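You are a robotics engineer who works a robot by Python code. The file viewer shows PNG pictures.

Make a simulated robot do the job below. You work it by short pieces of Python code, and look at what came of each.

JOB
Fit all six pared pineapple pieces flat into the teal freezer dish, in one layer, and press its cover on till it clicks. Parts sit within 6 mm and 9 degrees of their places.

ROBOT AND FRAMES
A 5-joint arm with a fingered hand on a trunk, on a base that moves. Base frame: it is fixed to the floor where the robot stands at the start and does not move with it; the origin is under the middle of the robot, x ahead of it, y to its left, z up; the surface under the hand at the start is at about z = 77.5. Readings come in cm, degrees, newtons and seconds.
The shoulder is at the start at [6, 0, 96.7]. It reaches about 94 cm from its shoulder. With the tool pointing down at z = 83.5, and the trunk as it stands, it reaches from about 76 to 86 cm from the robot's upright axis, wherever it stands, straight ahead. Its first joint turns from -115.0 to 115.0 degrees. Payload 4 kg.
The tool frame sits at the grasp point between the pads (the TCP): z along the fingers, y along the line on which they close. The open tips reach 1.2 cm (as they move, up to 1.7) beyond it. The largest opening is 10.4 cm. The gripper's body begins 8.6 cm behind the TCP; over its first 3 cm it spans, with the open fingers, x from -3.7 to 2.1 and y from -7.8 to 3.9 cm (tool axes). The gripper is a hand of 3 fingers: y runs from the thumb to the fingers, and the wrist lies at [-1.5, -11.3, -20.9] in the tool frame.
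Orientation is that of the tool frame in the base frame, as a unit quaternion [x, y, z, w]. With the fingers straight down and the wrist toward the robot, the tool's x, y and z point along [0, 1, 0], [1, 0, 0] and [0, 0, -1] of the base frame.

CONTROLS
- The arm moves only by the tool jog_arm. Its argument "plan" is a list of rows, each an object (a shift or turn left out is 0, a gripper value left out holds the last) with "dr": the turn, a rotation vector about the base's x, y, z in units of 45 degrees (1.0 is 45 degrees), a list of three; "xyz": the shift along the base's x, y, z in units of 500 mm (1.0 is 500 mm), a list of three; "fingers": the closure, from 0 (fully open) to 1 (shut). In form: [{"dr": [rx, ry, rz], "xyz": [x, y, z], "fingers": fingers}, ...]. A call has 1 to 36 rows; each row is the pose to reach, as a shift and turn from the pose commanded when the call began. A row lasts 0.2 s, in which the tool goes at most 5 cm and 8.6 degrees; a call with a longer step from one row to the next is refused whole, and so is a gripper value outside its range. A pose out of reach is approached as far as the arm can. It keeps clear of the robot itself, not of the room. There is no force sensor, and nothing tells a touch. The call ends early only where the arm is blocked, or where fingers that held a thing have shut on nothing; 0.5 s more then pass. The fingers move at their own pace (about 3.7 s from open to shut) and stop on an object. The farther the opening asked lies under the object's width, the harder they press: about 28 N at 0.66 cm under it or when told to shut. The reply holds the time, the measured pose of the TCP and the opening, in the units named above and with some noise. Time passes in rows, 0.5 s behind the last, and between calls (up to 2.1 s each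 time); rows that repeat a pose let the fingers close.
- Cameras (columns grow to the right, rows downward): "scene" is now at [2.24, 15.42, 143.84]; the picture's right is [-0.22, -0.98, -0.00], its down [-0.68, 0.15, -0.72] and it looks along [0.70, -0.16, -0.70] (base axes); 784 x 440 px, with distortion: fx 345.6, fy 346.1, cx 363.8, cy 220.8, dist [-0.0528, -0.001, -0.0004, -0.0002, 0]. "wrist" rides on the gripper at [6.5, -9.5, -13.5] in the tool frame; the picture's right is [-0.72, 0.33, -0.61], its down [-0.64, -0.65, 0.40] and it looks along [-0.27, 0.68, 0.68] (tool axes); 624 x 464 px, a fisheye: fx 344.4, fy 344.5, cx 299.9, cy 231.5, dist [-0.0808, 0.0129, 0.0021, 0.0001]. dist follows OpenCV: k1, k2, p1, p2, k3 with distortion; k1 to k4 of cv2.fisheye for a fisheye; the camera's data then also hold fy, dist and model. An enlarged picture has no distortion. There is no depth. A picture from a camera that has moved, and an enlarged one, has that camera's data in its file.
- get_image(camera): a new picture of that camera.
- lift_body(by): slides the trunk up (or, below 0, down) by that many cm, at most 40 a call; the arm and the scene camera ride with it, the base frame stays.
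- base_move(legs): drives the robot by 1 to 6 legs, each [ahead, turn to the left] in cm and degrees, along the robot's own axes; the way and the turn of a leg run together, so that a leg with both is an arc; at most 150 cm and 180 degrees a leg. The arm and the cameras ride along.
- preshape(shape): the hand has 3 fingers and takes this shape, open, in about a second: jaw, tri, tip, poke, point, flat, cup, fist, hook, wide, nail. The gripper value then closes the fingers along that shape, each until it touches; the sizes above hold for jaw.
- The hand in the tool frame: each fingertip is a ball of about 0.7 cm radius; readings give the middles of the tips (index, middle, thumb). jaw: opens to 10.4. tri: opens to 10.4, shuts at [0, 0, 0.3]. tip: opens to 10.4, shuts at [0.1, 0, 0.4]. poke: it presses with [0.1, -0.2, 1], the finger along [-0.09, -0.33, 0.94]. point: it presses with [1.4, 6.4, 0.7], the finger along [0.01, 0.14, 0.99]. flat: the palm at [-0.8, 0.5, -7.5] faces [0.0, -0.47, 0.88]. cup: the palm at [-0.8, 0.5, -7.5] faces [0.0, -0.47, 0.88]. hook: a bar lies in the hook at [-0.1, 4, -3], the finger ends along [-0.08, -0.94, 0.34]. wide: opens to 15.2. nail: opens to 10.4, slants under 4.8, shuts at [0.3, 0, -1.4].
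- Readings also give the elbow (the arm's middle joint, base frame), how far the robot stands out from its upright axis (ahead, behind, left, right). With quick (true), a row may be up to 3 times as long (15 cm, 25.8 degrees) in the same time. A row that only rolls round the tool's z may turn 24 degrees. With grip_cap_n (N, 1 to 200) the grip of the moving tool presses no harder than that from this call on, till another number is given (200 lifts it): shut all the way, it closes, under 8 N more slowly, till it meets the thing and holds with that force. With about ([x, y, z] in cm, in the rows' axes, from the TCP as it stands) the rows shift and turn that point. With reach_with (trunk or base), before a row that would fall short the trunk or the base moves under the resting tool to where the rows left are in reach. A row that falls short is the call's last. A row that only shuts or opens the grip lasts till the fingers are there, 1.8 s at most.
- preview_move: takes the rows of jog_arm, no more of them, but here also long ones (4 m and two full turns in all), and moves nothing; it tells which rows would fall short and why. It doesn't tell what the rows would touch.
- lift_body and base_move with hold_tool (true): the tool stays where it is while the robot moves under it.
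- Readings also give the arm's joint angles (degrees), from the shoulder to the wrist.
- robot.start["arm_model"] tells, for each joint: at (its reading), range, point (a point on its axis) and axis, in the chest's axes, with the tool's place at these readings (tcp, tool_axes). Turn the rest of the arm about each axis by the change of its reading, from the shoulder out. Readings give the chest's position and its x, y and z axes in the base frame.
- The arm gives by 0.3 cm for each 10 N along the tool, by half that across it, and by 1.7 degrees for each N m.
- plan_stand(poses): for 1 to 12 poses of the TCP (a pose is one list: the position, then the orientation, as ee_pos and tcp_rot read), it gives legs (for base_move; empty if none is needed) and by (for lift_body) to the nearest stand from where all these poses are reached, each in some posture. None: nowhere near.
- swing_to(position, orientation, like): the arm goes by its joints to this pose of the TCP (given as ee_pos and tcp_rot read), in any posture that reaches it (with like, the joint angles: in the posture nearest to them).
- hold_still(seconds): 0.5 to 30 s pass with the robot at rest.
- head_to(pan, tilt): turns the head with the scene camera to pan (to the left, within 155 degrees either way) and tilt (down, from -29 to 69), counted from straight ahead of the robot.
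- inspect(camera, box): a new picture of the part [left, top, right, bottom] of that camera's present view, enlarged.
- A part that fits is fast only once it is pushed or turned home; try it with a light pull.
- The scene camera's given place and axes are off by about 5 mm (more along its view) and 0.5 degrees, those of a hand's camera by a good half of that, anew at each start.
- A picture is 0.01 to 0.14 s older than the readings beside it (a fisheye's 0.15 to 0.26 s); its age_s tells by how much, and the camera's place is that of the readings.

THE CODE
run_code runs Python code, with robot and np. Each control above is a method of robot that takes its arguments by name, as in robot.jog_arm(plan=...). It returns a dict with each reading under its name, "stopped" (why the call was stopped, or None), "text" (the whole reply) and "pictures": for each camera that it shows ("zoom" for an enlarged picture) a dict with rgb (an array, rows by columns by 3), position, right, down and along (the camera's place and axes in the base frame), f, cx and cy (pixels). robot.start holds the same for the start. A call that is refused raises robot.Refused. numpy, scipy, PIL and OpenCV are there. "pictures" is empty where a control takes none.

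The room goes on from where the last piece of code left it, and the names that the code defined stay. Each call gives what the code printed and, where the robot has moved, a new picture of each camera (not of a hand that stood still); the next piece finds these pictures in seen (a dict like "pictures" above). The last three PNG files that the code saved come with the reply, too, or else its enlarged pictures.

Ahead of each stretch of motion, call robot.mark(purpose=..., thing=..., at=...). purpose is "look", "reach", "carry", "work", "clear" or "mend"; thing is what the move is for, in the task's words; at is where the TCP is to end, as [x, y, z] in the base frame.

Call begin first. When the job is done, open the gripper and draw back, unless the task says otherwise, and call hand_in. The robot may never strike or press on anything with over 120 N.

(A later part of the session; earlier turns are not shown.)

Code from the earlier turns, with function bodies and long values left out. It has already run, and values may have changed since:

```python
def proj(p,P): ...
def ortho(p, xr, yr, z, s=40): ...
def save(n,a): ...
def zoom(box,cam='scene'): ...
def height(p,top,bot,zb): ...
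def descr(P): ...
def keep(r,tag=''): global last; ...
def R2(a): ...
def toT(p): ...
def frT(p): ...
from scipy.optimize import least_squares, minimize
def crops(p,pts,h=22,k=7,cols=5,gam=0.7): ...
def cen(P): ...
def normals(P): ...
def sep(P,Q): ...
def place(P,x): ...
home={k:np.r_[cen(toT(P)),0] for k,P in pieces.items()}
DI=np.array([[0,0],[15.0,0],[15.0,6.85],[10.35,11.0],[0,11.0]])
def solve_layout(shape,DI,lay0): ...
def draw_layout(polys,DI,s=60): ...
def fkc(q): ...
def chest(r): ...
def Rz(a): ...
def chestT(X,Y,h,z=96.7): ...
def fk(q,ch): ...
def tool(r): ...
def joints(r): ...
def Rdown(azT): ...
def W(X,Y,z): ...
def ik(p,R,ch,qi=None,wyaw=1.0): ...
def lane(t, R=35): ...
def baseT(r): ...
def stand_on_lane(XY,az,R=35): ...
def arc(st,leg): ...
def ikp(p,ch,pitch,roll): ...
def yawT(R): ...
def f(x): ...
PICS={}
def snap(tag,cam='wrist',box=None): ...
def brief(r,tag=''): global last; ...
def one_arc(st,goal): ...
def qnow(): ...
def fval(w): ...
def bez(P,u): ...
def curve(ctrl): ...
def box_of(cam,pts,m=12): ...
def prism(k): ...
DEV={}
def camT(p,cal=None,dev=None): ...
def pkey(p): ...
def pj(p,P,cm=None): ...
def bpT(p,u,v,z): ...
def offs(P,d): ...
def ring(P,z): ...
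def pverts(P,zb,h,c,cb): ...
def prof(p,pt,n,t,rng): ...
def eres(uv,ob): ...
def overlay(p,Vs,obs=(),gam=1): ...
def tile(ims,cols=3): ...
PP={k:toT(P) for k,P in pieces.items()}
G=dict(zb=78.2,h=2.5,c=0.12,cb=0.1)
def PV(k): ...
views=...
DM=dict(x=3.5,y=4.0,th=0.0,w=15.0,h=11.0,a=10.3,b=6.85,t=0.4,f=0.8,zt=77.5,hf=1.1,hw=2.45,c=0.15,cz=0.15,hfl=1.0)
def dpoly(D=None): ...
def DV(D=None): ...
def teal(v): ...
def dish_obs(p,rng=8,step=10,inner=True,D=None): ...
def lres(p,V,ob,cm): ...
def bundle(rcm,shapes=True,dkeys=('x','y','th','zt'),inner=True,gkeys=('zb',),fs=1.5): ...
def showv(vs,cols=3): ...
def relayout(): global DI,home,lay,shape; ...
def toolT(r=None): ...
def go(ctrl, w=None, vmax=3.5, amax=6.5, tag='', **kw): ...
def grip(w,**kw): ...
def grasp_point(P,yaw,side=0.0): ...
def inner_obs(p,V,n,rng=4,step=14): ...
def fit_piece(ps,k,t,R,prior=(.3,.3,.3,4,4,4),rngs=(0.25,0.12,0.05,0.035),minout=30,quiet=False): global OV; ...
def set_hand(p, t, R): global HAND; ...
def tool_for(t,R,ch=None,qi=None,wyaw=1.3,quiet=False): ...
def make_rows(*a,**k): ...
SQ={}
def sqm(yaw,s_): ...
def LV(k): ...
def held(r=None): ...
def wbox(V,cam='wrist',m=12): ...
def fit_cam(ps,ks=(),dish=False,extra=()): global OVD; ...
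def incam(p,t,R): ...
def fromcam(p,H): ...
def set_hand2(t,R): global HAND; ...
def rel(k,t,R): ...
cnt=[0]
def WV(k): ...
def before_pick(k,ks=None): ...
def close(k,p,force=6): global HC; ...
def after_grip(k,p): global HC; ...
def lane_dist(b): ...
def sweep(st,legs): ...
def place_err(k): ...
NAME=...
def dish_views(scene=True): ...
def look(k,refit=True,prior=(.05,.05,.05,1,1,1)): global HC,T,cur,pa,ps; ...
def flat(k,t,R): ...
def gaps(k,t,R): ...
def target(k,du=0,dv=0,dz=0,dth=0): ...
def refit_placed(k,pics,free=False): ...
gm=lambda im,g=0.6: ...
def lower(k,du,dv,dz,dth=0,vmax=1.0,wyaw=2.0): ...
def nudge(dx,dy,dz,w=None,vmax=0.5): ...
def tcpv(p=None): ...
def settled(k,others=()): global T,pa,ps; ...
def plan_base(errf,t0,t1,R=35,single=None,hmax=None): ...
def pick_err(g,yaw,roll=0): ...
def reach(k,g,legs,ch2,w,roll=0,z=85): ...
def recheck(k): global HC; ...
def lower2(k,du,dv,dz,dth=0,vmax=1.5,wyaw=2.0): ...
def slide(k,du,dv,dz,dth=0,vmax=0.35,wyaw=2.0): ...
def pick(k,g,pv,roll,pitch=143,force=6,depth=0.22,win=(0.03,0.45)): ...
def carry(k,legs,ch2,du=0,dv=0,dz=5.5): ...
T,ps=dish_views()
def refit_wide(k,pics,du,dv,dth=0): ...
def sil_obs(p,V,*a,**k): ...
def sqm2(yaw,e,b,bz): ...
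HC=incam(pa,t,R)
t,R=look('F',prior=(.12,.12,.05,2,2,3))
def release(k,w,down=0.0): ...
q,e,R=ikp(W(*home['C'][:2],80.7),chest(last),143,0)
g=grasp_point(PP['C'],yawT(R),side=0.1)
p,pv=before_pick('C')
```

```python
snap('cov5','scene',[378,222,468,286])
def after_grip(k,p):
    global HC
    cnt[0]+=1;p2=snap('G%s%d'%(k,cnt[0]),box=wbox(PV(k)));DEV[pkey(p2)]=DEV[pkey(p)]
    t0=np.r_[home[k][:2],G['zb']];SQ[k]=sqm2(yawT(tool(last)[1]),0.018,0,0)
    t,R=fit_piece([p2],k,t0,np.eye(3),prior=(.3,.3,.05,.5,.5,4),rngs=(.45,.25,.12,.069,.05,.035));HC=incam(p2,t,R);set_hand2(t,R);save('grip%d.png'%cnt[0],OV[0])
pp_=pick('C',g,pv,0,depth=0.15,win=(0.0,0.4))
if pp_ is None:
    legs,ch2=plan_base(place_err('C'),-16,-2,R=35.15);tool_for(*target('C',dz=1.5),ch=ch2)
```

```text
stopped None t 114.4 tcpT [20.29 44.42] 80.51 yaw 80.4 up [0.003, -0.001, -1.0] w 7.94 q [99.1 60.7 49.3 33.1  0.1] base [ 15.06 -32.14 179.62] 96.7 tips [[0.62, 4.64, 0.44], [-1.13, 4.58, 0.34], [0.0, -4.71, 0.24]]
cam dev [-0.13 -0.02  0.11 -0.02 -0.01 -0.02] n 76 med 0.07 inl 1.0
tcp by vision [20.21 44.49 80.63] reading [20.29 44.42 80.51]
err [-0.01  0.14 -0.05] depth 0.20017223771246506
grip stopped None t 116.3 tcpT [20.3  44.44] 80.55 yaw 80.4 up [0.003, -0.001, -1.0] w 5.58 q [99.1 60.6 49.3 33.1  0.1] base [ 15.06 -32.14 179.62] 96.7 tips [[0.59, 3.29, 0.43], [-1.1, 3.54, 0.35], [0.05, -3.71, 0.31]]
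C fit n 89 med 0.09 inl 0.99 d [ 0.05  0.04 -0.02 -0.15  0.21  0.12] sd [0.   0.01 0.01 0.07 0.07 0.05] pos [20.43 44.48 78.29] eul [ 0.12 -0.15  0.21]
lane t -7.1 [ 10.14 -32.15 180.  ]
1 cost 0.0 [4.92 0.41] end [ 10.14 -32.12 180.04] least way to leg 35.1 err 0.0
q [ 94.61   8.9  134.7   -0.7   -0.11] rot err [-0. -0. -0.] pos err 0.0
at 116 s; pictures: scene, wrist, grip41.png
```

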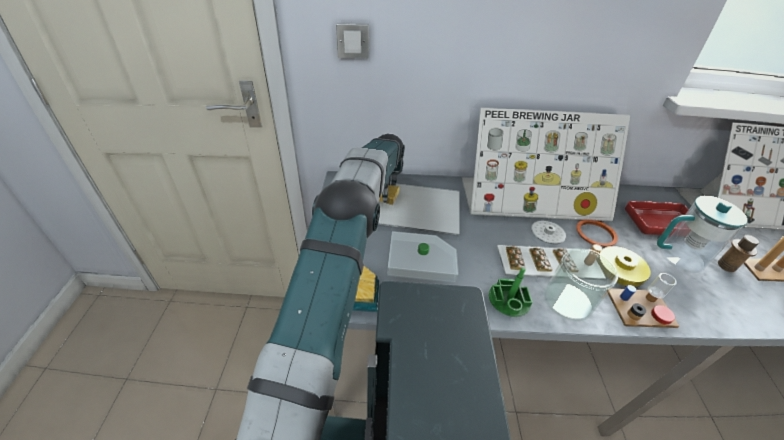

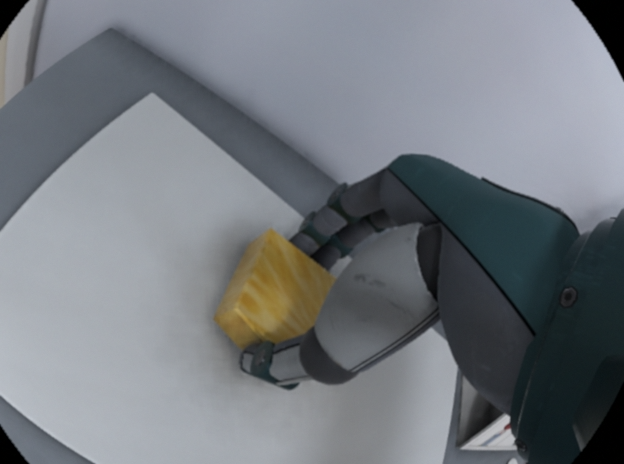

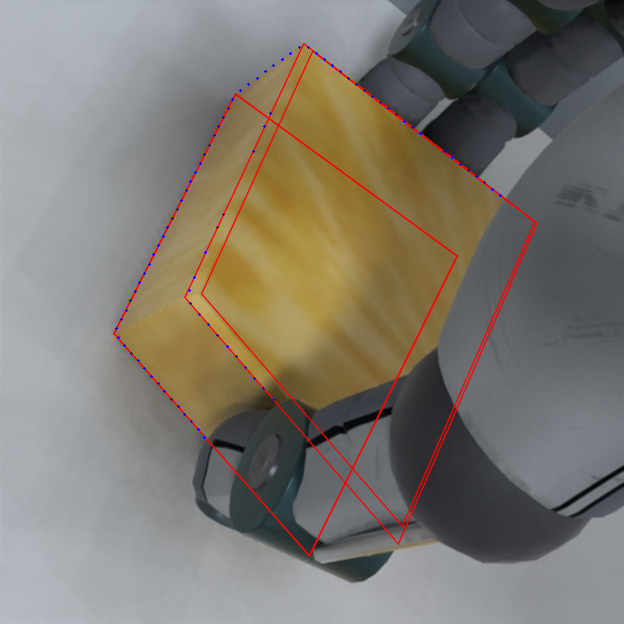

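```python
carry('C',legs,ch2,-0.4,0.35,dz=5)
t,R=look('C',prior=(.08,.08,.05,1,1,2));tool_for(*target('C',dz=1.5))
for e in (.018,.024,.03):
    SQ['C']=sqm2(80.4,e,0,0);print(e,end=' ');a_,B_=fit_piece([pa,ps],'C',t,R,prior=(.2,.2,.2,1,1,2),rngs=(.12,.069,.05,.035));rel('C',a_,B_)
for k in 'DBFEA': refit_placed(k,[ps])
```

```text
q [ 94.11   4.55 132.51   5.84   0.36] rot err [0.02 0.29 0.11] pos err 0.0
 stopped None t 119.8 tcpT [11.1  12.57] 86.02 yaw 85.5 up [0.003, 0.003, -1.0] w 5.41 q [ 94.1   4.4 132.6   5.9   0.1] base [ 15.06 -32.14 179.62] 96.7 tips [[0.59, 3.29, 0.43], [-1.14, 3.43, 0.4], [0.05, -3.71, 0.31]]
base stopped None t 120.7 tcpT [ 6.11 12.54] 85.94 yaw 85.6 up [0.002, 0.001, -1.0] w 5.41 q [ 94.1   4.5 132.6   5.8   0.1] base [ 10.16 -32.05 179.84] 96.69 tips [[0.59, 3.29, 0.43], [-1.14, 3.43, 0.4], [0.05, -3.71, 0.31]]
cam dev [-0.03 -0.04  0.08 -0.14 -0.    0.08] n 179 med 0.1 inl 0.97
cam dev [-0.06 -0.06  0.06 -0.03 -0.01  0.17] n 75 med 0.1 inl 1.0
as before: C off place [-0.062, 0.368, 4.91] rot [-0.07  0.26 -0.03]
C fit n 106 med 0.07 inl 1.0 d [ 0.01  0.01 -0.04 -0.76 -0.97  0.09] sd [0.   0.01 0.01 0.07 0.06 0.04] pos [ 6.3  12.63 83.55] eul [ 5.33 -0.83 -0.71]
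C off place [-0.015, 0.35, 4.868] rot [-0.83 -0.71  0.06]
C gaps {'top': -0.25, 'left': 0.08, 'B': 0.18, 'D': 0.54, 'F': 0.14}
q [ 94.37   8.33 135.48  -1.63   0.24] rot err [-0.05 -0.61 -0.25] pos err 0.0
0.018 C fit n 142 med 0.33 inl 0.73 d [-0.05 -0.05  0.15 -1.88 -0.19 -0.54] sd [0.   0.01 0.01 0.13 0.06 0.05] pos [ 6.26 12.51 83.69] eul [ 4.82 -2.72 -0.89]
C off place [-0.056, 0.234, 5.017] rot [-2.72 -0.9  -0.47]
0.024 C fit n 152 med 0.19 inl 0.78 d [-0.07 -0.16  0.23 -0.73 -0.25 -0.24] sd [0.   0.01 0.01 0.06 0.05 0.04] pos [ 6.23 12.45 83.78] eul [ 5.1  -1.56 -0.96]
C off place [-0.081, 0.17, 5.101] rot [-1.56 -0.96 -0.18]
0.03 C fit n 150 med 0.17 inl 0.8 d [-0.08 -0.16  0.24 -0.32 -0.23 -0.16] sd [0.   0.01 0.01 0.06 0.05 0.04] pos [ 6.23 12.45 83.79] eul [ 5.18 -1.15 -0.94]
C off place [-0.085, 0.177, 5.111] rot [-1.15 -0.94 -0.1 ]
D fit n 38 med 0.12 inl 1.0 d [ 0.02 -0.    0.    0.    0.    0.09] sd [0.   0.01 0.   0.02 0.02 0.14] pos [ 5.56  6.69 78.68] eul [24.06  0.    0.  ]
D off place [-0.04, -0.102, 0.0] rot [0.   0.   0.31]
D gaps {'bottom': -0.01, 'left': 0.04, 'B': 0.13}
B fit n 17 med 0.03 inl 1.0 d [ 0.03  0.   -0.    0.    0.    0.  ] sd [0.01 0.01 0.   0.02 0.02 0.19] pos [10.64  6.76 78.68] eul [179.36   0.     0.  ]
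B off place [0.022, -0.111, -0.0] rot [ 0.    0.   -0.02]
B gaps {'bottom': -0.02, 'A': -0.04, 'E': 1.19, 'D': 0.16, 'F': 0.05}
F fit n 26 med 0.55 inl 0.58 d [ 0.02  0.01  0.    0.   -0.    0.34] sd [0.01 0.01 0.   0.02 0.02 0.27] pos [11.05 12.14 78.68] eul [56.71  0.   -0.  ]
F off place [-0.035, -0.12, 0.0] rot [ 0.   -0.    0.38]
F gaps {'chamfer': 1.08, 'top': 0.2, 'B': 0.06, 'A': 0.0, 'E': 0.07}
E fit n 23 med 0.05 inl 0.87 d [-0.03  0.03  0.    0.   -0.    0.6 ] sd [0.01 0.01 0.   0.02 0.02 0.2 ] pos [15.34 11.6  78.68] eul [33.77  0.   -0.  ]
E off place [-0.053, -0.122, 0.0] rot [ 0.   -0.   -0.84]
E gaps {'right': 0.16, 'chamfer': 0.18, 'top': 0.18, 'A': 0.03, 'F': 0.05}
A fit n 1 med 0.0 inl 1.0 d [ 0.   -0.01 -0.    0.   -0.    0.07] sd [0.3  0.12 0.   0.02 0.02 3.68] pos [15.74  6.76 78.68] eul [-77.4   0.   -0. ]
A off place [-0.119, -0.104, -0.0] rot [ 0.   -0.    0.01]
A gaps {'bottom': -0.01, 'right': 0.22, 'B': -0.05, 'E': 0.04, 'F': -0.0}
at 121 s; pictures: scene, wrist, look42.png
```

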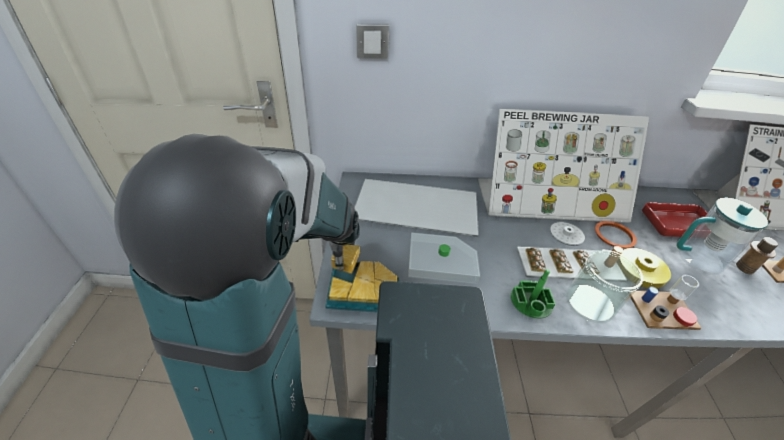

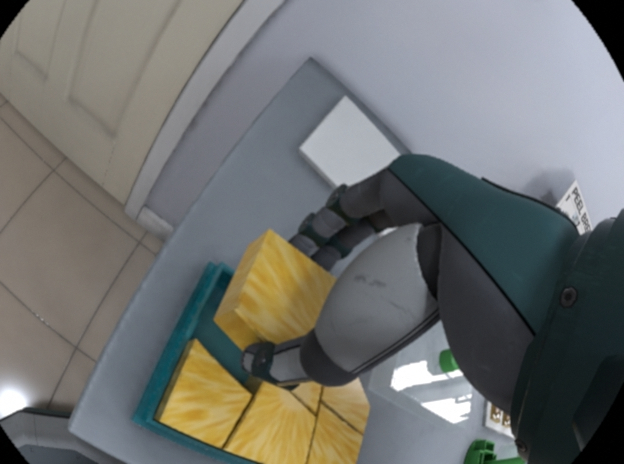

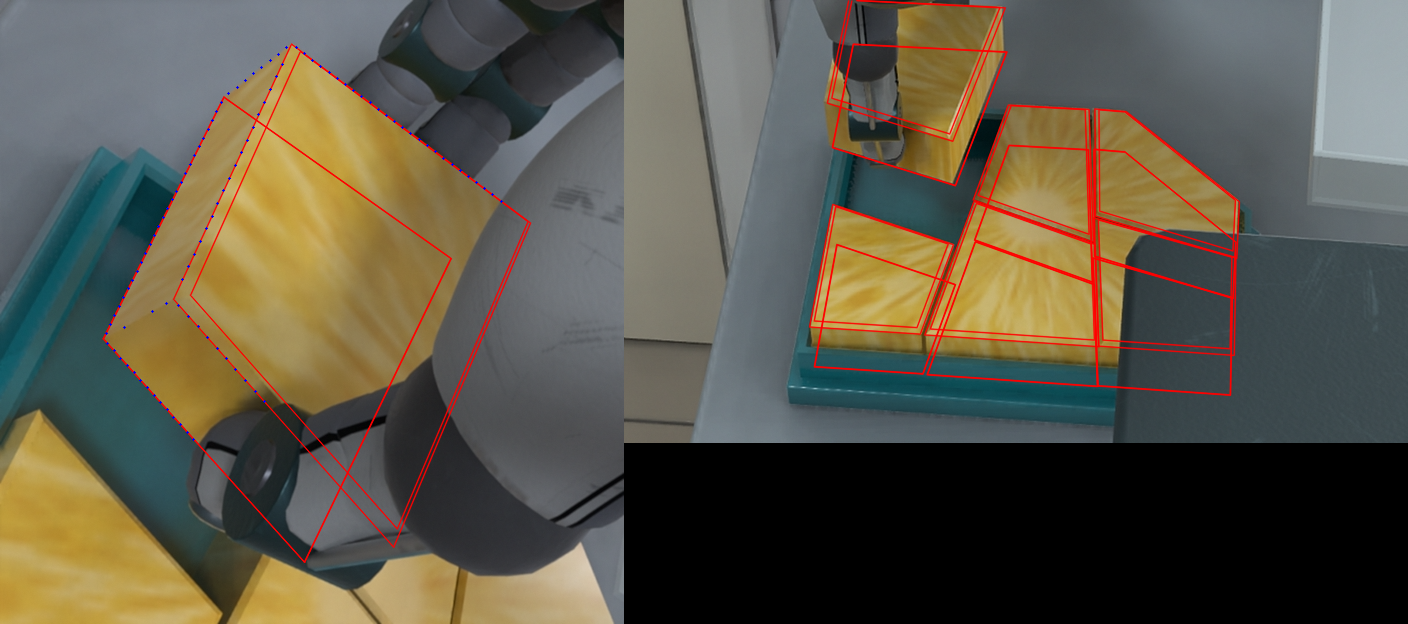

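```python
SQ['C']=sqm2(80.4,.025,0.005,0);t,R=fit_piece([pa],'C',t+[-.04,-.08,.12],R,prior=(.2,.2,.2,1,1,2),rngs=(.12,.069,.05,.035));rel('C',t,R);HC=incam(pa,t,R);set_hand2(t,R)
lower('C',-0.22,0.3,1.75,vmax=1.1)
t,R=look('C');a_,B_=fit_piece([pa,ps],'C',t,R,prior=(.2,.2,.2,1,1,2),rngs=(.12,.069,.05,.035));rel('C',a_,B_)
```

```text
C fit n 106 med 0.09 inl 1.0 d [ 0.03  0.02 -0.04  0.13 -0.08 -0.02] sd [0.   0.01 0.01 0.07 0.06 0.04] pos [ 6.29 12.57 83.63] eul [ 5.31 -0.71 -0.79]
C off place [-0.025, 0.297, 4.952] rot [-0.71 -0.79  0.04]
q [ 94.08   8.58 134.68  -0.95   0.39] rot err [-0.05 -0.59 -0.1 ] pos err 0.0
C gaps {'top': -0.21, 'left': -0.12, 'B': 0.41, 'D': 0.42, 'F': 0.34}
 stopped None t 122.0 tcpT [ 5.77 12.52] 82.7 yaw 85.5 up [0.004, 0.011, -1.0] w 5.41 q [ 93.9   8.7 134.5  -0.8   0.3] base [ 10.1  -32.04 179.85] 96.69 tips [[0.59, 3.29, 0.43], [-1.14, 3.43, 0.4], [0.05, -3.71, 0.31]]
cam dev [ 0.03 -0.08  0.05 -0.04  0.19  0.19] n 60 med 0.07 inl 1.0
cam dev [-0.04 -0.01  0.01  0.01  0.04  0.16] n 57 med 0.07 inl 1.0
as before: C off place [-0.32, 0.3, 1.822] rot [-0.05 -0.8  -0.07]
C fit n 107 med 0.13 inl 0.83 d [-0.    0.01 -0.02  0.09  0.15  0.07] sd [0.   0.01 0.01 0.07 0.07 0.05] pos [ 5.99 12.59 80.48] eul [ 5.28  0.04 -0.64]
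C off place [-0.325, 0.311, 1.806] rot [ 0.04 -0.64  0.01]
C gaps {'top': -0.22, 'left': -0.23, 'B': 0.51, 'D': 0.4, 'F': 0.45}
C fit n 141 med 0.19 inl 0.82 d [-0.   -0.01  0.01 -0.06 -0.02 -0.01] sd [0.   0.01 0.01 0.06 0.06 0.04] pos [ 5.98 12.58 80.49] eul [ 5.27 -0.02 -0.66]
C off place [-0.328, 0.304, 1.816] rot [-0.02 -0.66  0.  ]
at 122 s; pictures: scene, wrist, look43.png
```

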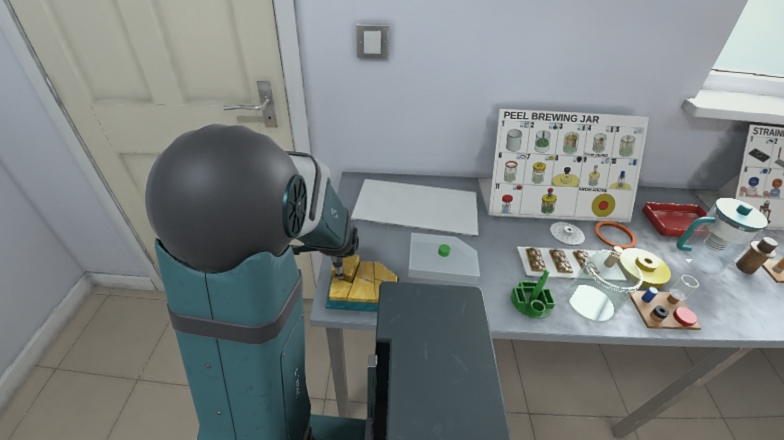

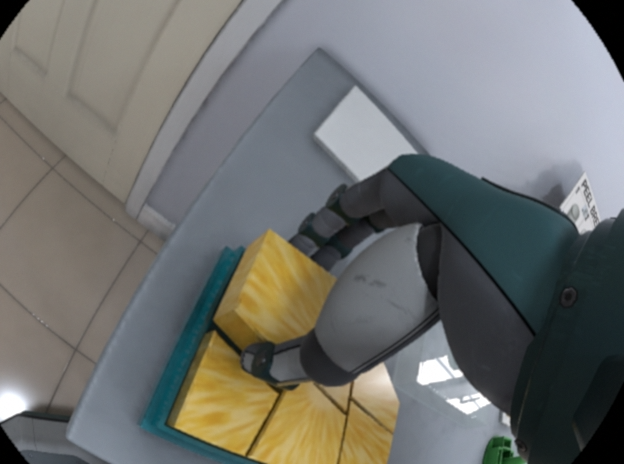

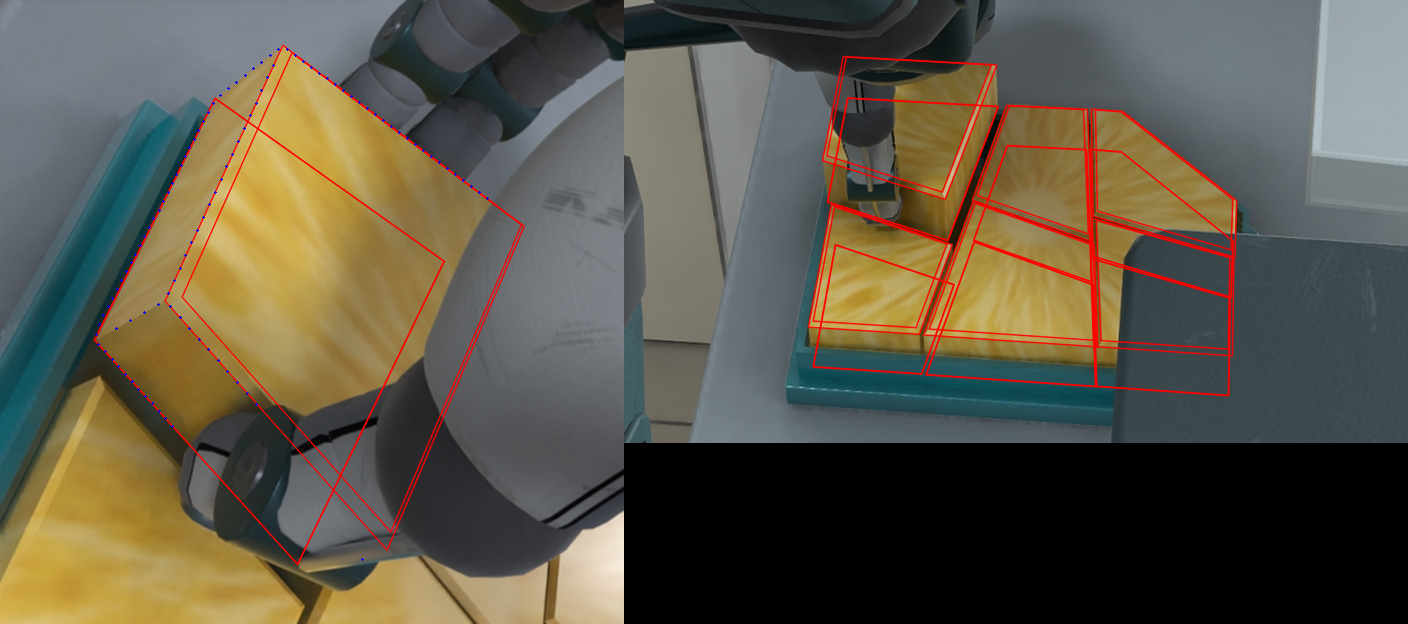

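```python
slide('C',0.14,-0.12,1.52,vmax=0.3)
t,R=look('C',prior=(.1,.1,.05,2,2,3));a_,B_=fit_piece([pa,ps],'C',t,R,prior=(.1,.1,.05,1,1,2),rngs=(.069,.05,.035));rel('C',a_,B_)
```

```text
q [ 94.56   8.52 135.42  -1.44  -0.06] rot err [-0.08 -0.96 -0.16] pos err 0.0
dq [ 0.58 -0.1   0.75 -0.56 -0.52]
 stopped None t 123.1 tcpT [ 6.29 12.02] 82.52 yaw 85.5 up [-0.001, 0.013, -1.0] w 5.41 q [ 94.4   8.7 135.3  -1.6  -0.1] base [ 10.09 -32.05 179.85] 96.69 tips [[0.59, 3.29, 0.43], [-1.14, 3.43, 0.4], [0.05, -3.71, 0.31]]
cam dev [-0.04  0.02  0.03  0.1   0.33  0.32] n 154 med 0.26 inl 0.77
cam dev [-0.07 -0.02 -0.   -0.01  0.07  0.19] n 67 med 0.1 inl 1.0
as before: C off place [0.174, -0.055, 1.559] rot [ 0.43 -0.94 -0.17]
C fit n 94 med 0.08 inl 0.97 d [-0.01 -0.02  0.03 -0.18 -0.09 -0.02] sd [0.01 0.02 0.03 0.17 0.06 0.07] pos [ 6.48 12.2  80.27] eul [ 5.08  0.25 -1.03]
C off place [0.171, -0.078, 1.588] rot [ 0.25 -1.03 -0.19]
C gaps {'top': 0.16, 'left': 0.26, 'B': -0.04, 'D': 0.17, 'F': -0.12}
C fit n 129 med 0.18 inl 0.81 d [-0.04 -0.09  0.12 -0.63 -0.12 -0.19] sd [0.   0.01 0.01 0.07 0.05 0.04] pos [ 6.45 12.09 80.39] eul [ 4.9  -0.39 -1.15]
C off place [0.134, -0.188, 1.712] rot [-0.38 -1.15 -0.37]
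at 123 s; pictures: scene, wrist, look44.png
```

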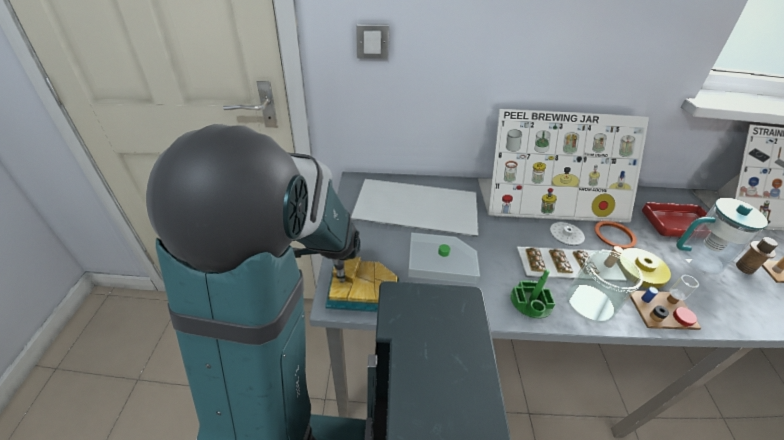

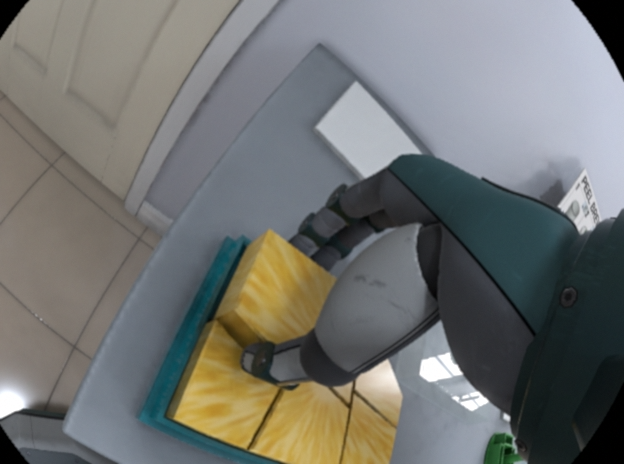

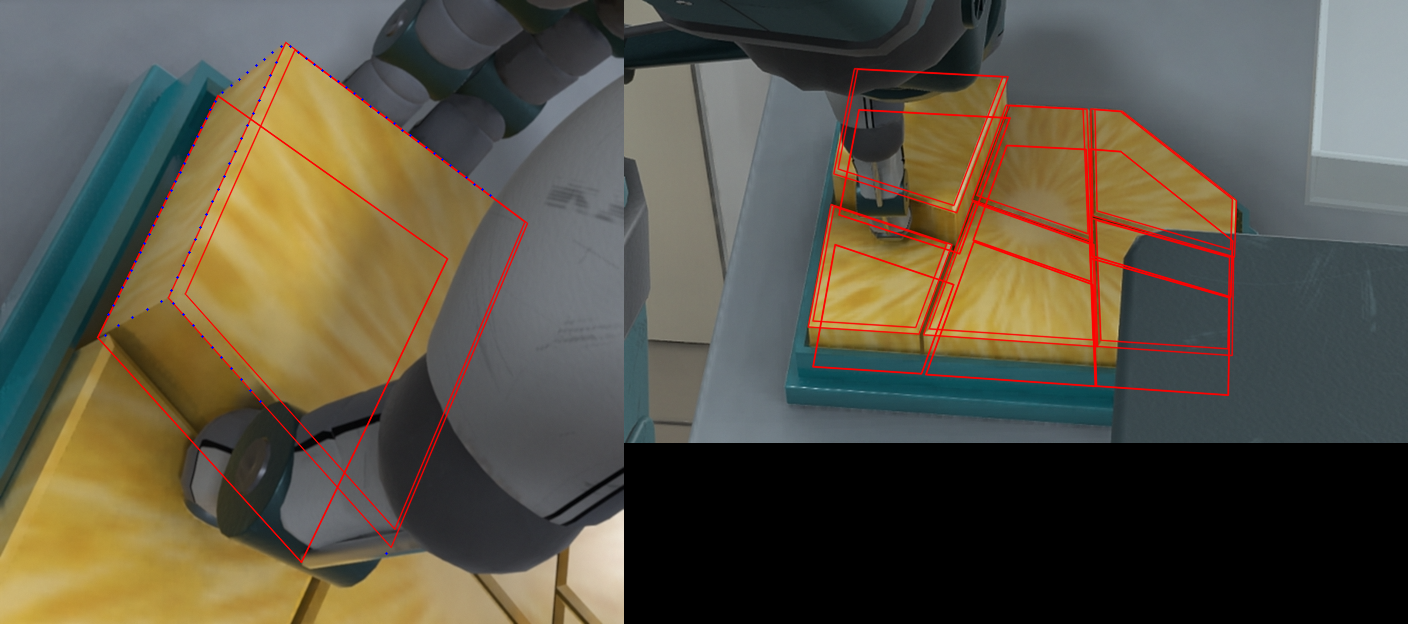

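```python
release('C',7.4,0.13)
settled('C');refit_placed('C',[pa,ps])
```

```text
stopped None t 124.6 tcpT [ 6.19 12.04] 82.44 yaw 85.5 up [-0.001, 0.013, -1.0] w 7.56 q [ 94.5   8.7 135.5  -1.8  -0.1] base [ 10.18 -32.2  179.85] 96.81 tips [[0.67, 4.38, 0.41], [-1.11, 4.44, 0.41], [0.02, -4.59, 0.33]]
cam dev [ 0.07 -0.02  0.03 -0.19  0.18  0.18] n 155 med 0.24 inl 0.72
cam dev [-0.07 -0.02  0.01 -0.    0.07  0.19] n 67 med 0.09 inl 1.0
C fit n 87 med 0.34 inl 0.68 d [ 0.06 -0.16  0.13 -0.63  0.47  0.24] sd [0.01 0.01 0.01 0.1  0.13 0.07] pos [ 6.35 12.1  78.81] eul [ 5.51 -0.63  0.47]
C off place [0.043, -0.181, 0.129] rot [-0.63  0.47  0.24]
C gaps {'top': 0.27, 'left': 0.13, 'B': 0.05, 'D': 0.05, 'F': 0.01}
[ 6.21 12.19 82.55]
C fit n 88 med 0.36 inl 0.58 d [ 0.07  0.11  0.   -0.    0.   -0.14] sd [0.   0.   0.   0.02 0.02 0.07] pos [ 6.43 12.2  78.68] eul [ 5.37 -0.    0.  ]
C off place [0.114, -0.075, 0.0] rot [-0.   0.   0.1]
C gaps {'top': 0.17, 'left': 0.21, 'B': 0.0, 'D': 0.17, 'F': -0.05}
at 125 s; pictures: scene, wrist, set45.png
```

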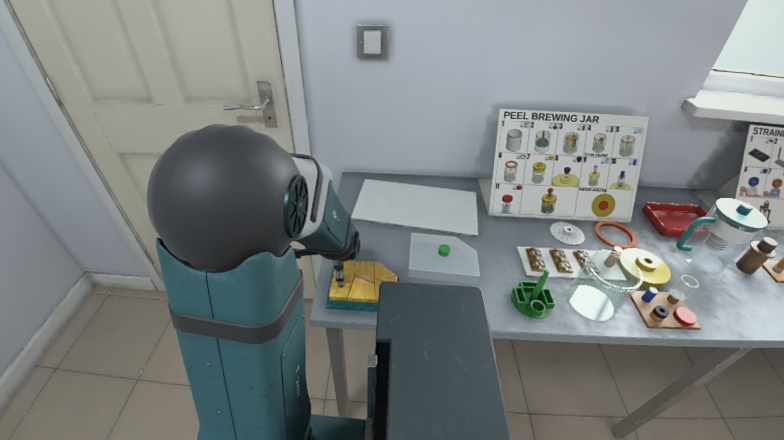

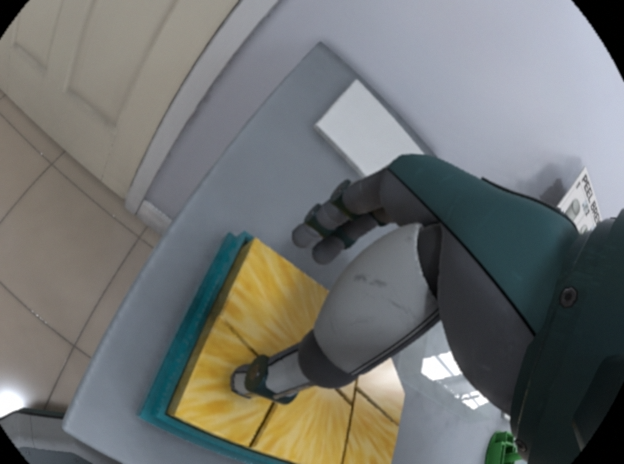

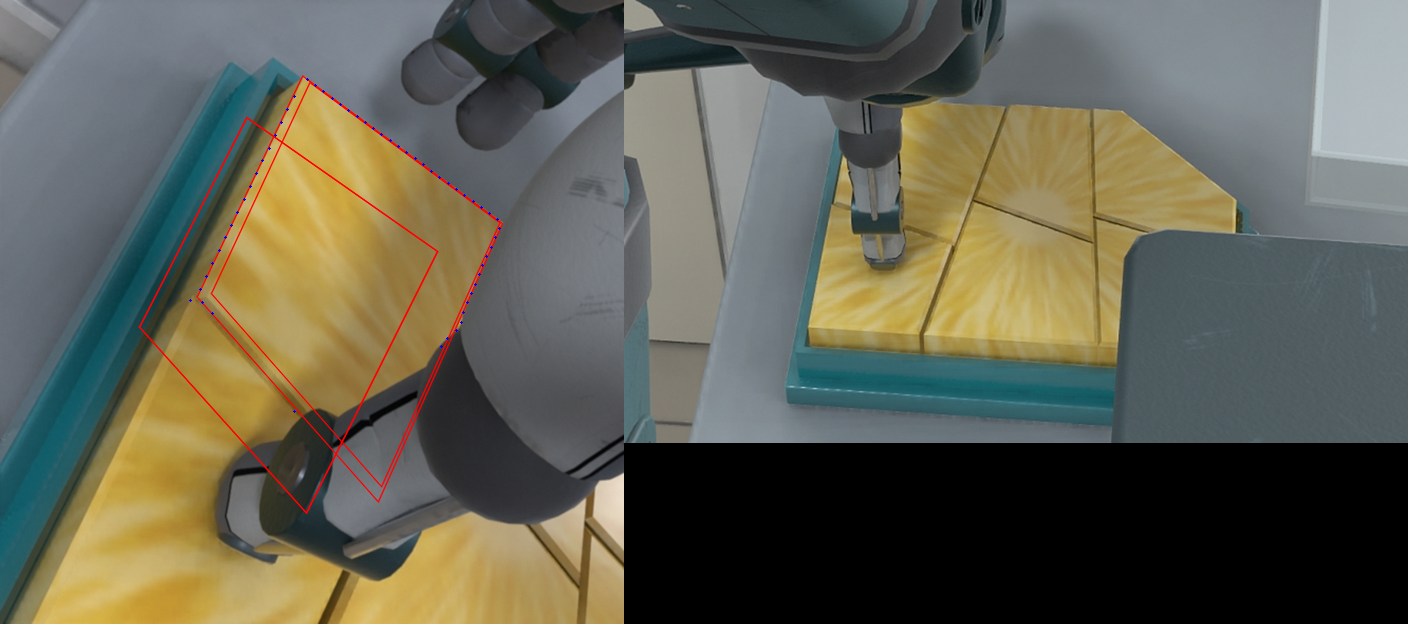

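```python
CM=dict(x=21.,y=16.,th=3.,o=0.8,h=2.85,kx=7.3,ky=5.3,kh=1.8,kr=1.3)
def CL(C=None):
    C=C or CM;P=offs(DI,C['o']);return np.vstack([ring(P,0),ring(P,C['h']),[[C['kx'],C['ky'],C['h']+C['kh']]]])
def CW(C=None): C=C or CM;return CL(C)@Rz(C['th']).T+[C['x'],C['y'],DM['zt']]
pts={'s0c':{5:(161,221),6:(553,391),7:(616,238),8:(531,118),9:(283,23),0:(157,263),1:(539,429),10:(412,162)},
'cov2':{5:(528,354),6:(600,56),7:(395,40),8:(256,109),9:(173,322),0:(531,413),4:(184,381),10:(395,142)},
'cov4':{5:(438,364),6:(627,110),7:(452,58),8:(303,95),9:(152,263),0:(439,414),4:(160,319),10:(395,147)},
's1c':{6:(492,366),7:(578,210),8:(504,107),9:(246,51),1:(498,417),2:(584,264),10:(353,162)}}
ck=['x','y','th','o','h','kx','ky','kh']
def f(x):
    V=CW({**CM,**dict(zip(ck,x))});return np.concatenate([(pj(PICS[v],V[list(d)])-np.array(list(d.values()))).ravel() for v,d in pts.items()])
r=least_squares(f,[CM[k] for k in ck],loss='soft_l1');CM.update(dict(zip(ck,r.x)));print({k:round(float(v),3) for k,v in CM.items()},np.std(r.fun));print(CW()[10],cen(DI))
def knob_rings(C=None):
    C=C or CM;a=np.linspace(0,2*np.pi,25)[:-1];c=np.c_[C['kx']+C['kr']*np.cos(a),C['ky']+C['kr']*np.sin(a)];return np.vstack([ring(c,C['h']),ring(c,C['h']+C['kh']-0.18)])
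cpose=lambda:(np.array([CM['x'],CM['y'],DM['zt']]),Rz(CM['th']))
def cover_ov(p,t,R,obs=()): return overlay(p,[(CL()[:10]@R.T+t,5),(knob_rings()@R.T+t,24)],obs)
save('c1.png',tile([cover_ov(PICS[v],*cpose()) for v in ('s0c','cov2','cov5','w1c','cov1','cov3')]))
```

```text
{'x': 22.062, 'y': 14.813, 'th': -3.167, 'o': 0.809, 'h': 2.986, 'kx': 7.558, 'ky': 5.537, 'kh': 1.907, 'kr': 1.3} 1.158351906276795
[29.91 19.92 82.41] [7.2 5.3]
at 125 s; pictures: none, as the robot has not moved
```

View /workdir/runs/start0/c1.png

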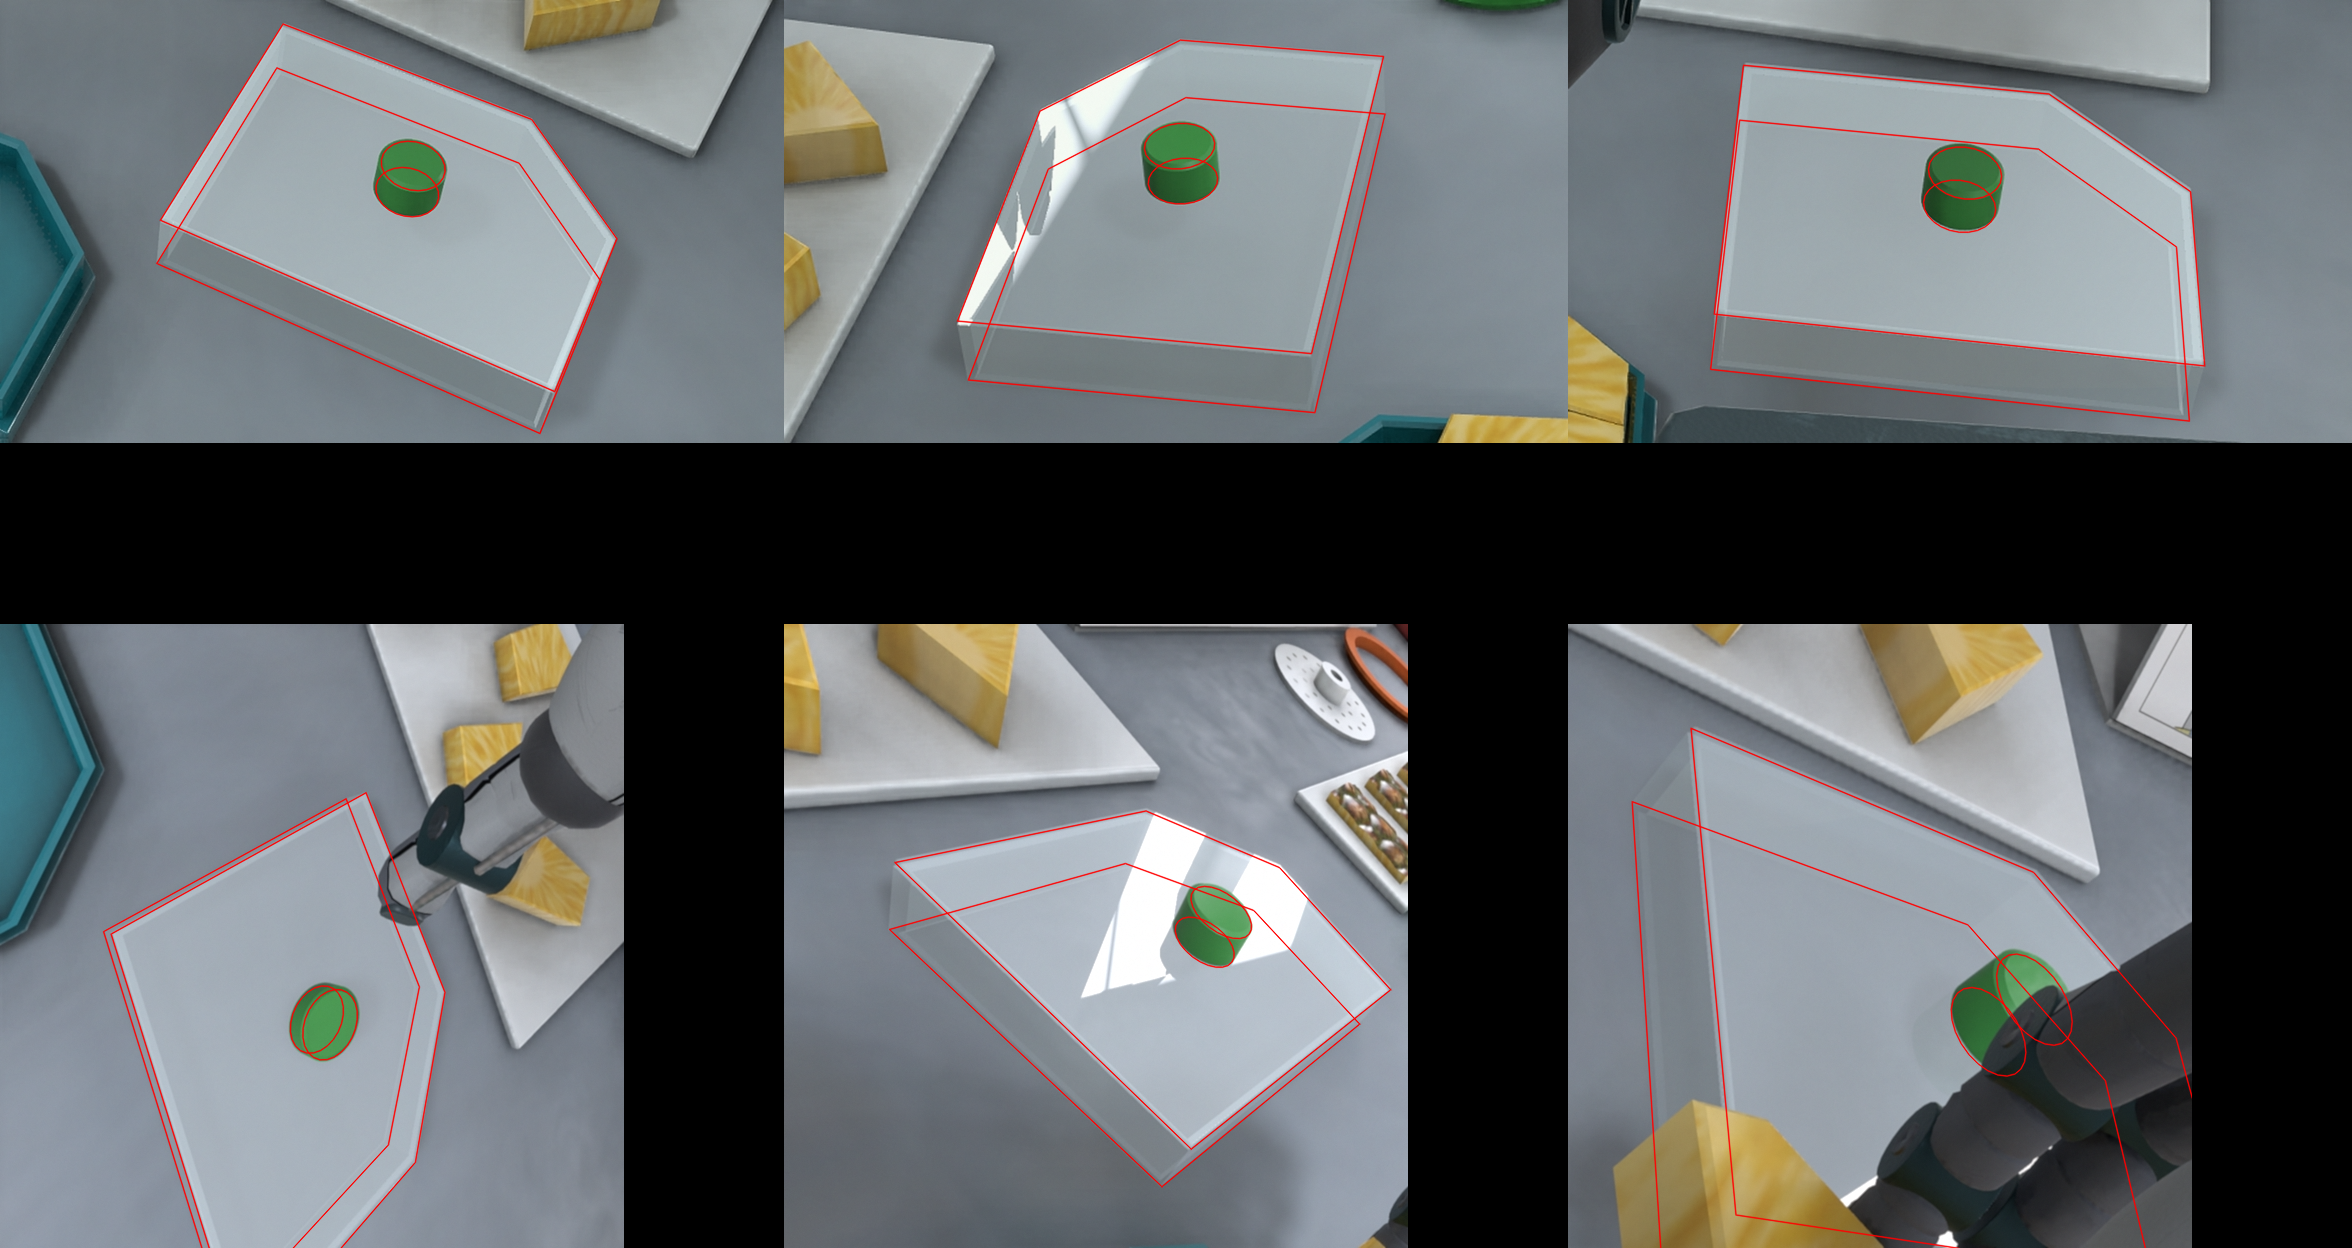

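```python
NAME['cover']='cover of the freezer dish'
kp=CW()[10][:2];kd=place(np.array([[CM['kx'],CM['ky']]]),[DM['x'],DM['y'],np.radians(DM['th'])])[0];need=DM['th']-CM['th']
def cov_err(ch): return yawT(ikp(W(*kd,83),ch,143,0)[2])-yawT(ikp(W(*kp,82),ch,143,0)[2])-need
legs,ch2=plan_base(cov_err,10,40,R=35.5)
for P_ in (W(*kp,81.9),W(*kd,83)): q,e,R=ikp(P_,ch2,143,0);print(q,yawT(R))
q2=ikp(W(*kp,86),ch2,143,0)[0];print(toT(fk(q2,chest(last))[0]))
for b in sweep(baseT(last),legs)[1::2]: print(b,toT(fk(q2,chestT(*b))[0]))
```

```text
lane t 24.7 [-19.75 -24.25 140.14]
1 cost 4.14 [ 31.42 -30.07] end [-19.8  -24.06 149.78] least way to leg 34.1 err -0.0
2 cost 0.01 [  8.12   0.06  23.68 -39.79] end [-19.75 -24.25 140.13] least way to leg 35.2 err 0.0
[104.79  40.87  84.02  18.11   0.  ] 35.33541825812186
[101.5   11.09 130.54   1.37   0.  ] 38.626172769533525
[20.14 33.52]
[  8.55 -32.19 179.87] [18.51 33.53]
[  6.93 -32.19 179.88] [16.87 33.53]
[  5.31 -32.19 179.89] [15.23 33.54]
[  3.68 -32.18 179.9 ] [13.59 33.54]
[  2.06 -32.18 179.92] [11.96 33.55]
[ -2.66 -31.85 171.96] [16.24 31.88]
[ -7.29 -30.86 164.  ] [20.25 29.64]
[-11.74 -29.24 156.05] [23.91 26.86]
[-15.92 -27.03 148.09] [27.15 23.6 ]
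[-19.75 -24.25 140.13] [29.91 19.92]
at 125 s; pictures: none, as the robot has not moved
```

```python
ZG=81.9
reach('cover',kp,legs,ch2,5.5,z=86)
print(toT(last['ee_pos']),kp)
ps=snap('sK','scene',wbox(np.vstack([DV(),DV()+[0,0,2]]),'scene',3))
K0=snap('K0',box=[70,190,340,460])
save('k0.png',tile([cover_ov(K0,*cpose()),ps['rgb']],2))
```

```text
stopped None t 127.4 tcpT [20.31 33.58] 85.8 yaw 75.0 up [-0.002, -0.001, -1.0] w 5.49 q [104.9  37.6  82.5  22.8  -0.1] base [ 10.18 -32.18 179.85] 96.81 tips [[0.59, 3.33, 0.41], [-1.09, 3.53, 0.42], [-0.02, -3.54, 0.33]]
base stopped None t 130.3 tcpT [30.07 19.69] 85.8 yaw 34.9 up [0.004, -0.0, -1.0] w 5.49 q [104.9  37.6  82.6  22.7   0.3] base [-19.86 -24.15 140.02] 96.76 tips [[0.59, 3.33, 0.41], [-1.09, 3.53, 0.42], [-0.02, -3.54, 0.33]]
[30.07 19.69] [29.91 19.92]
at 130 s; pictures: scene, wrist, k0.png
```

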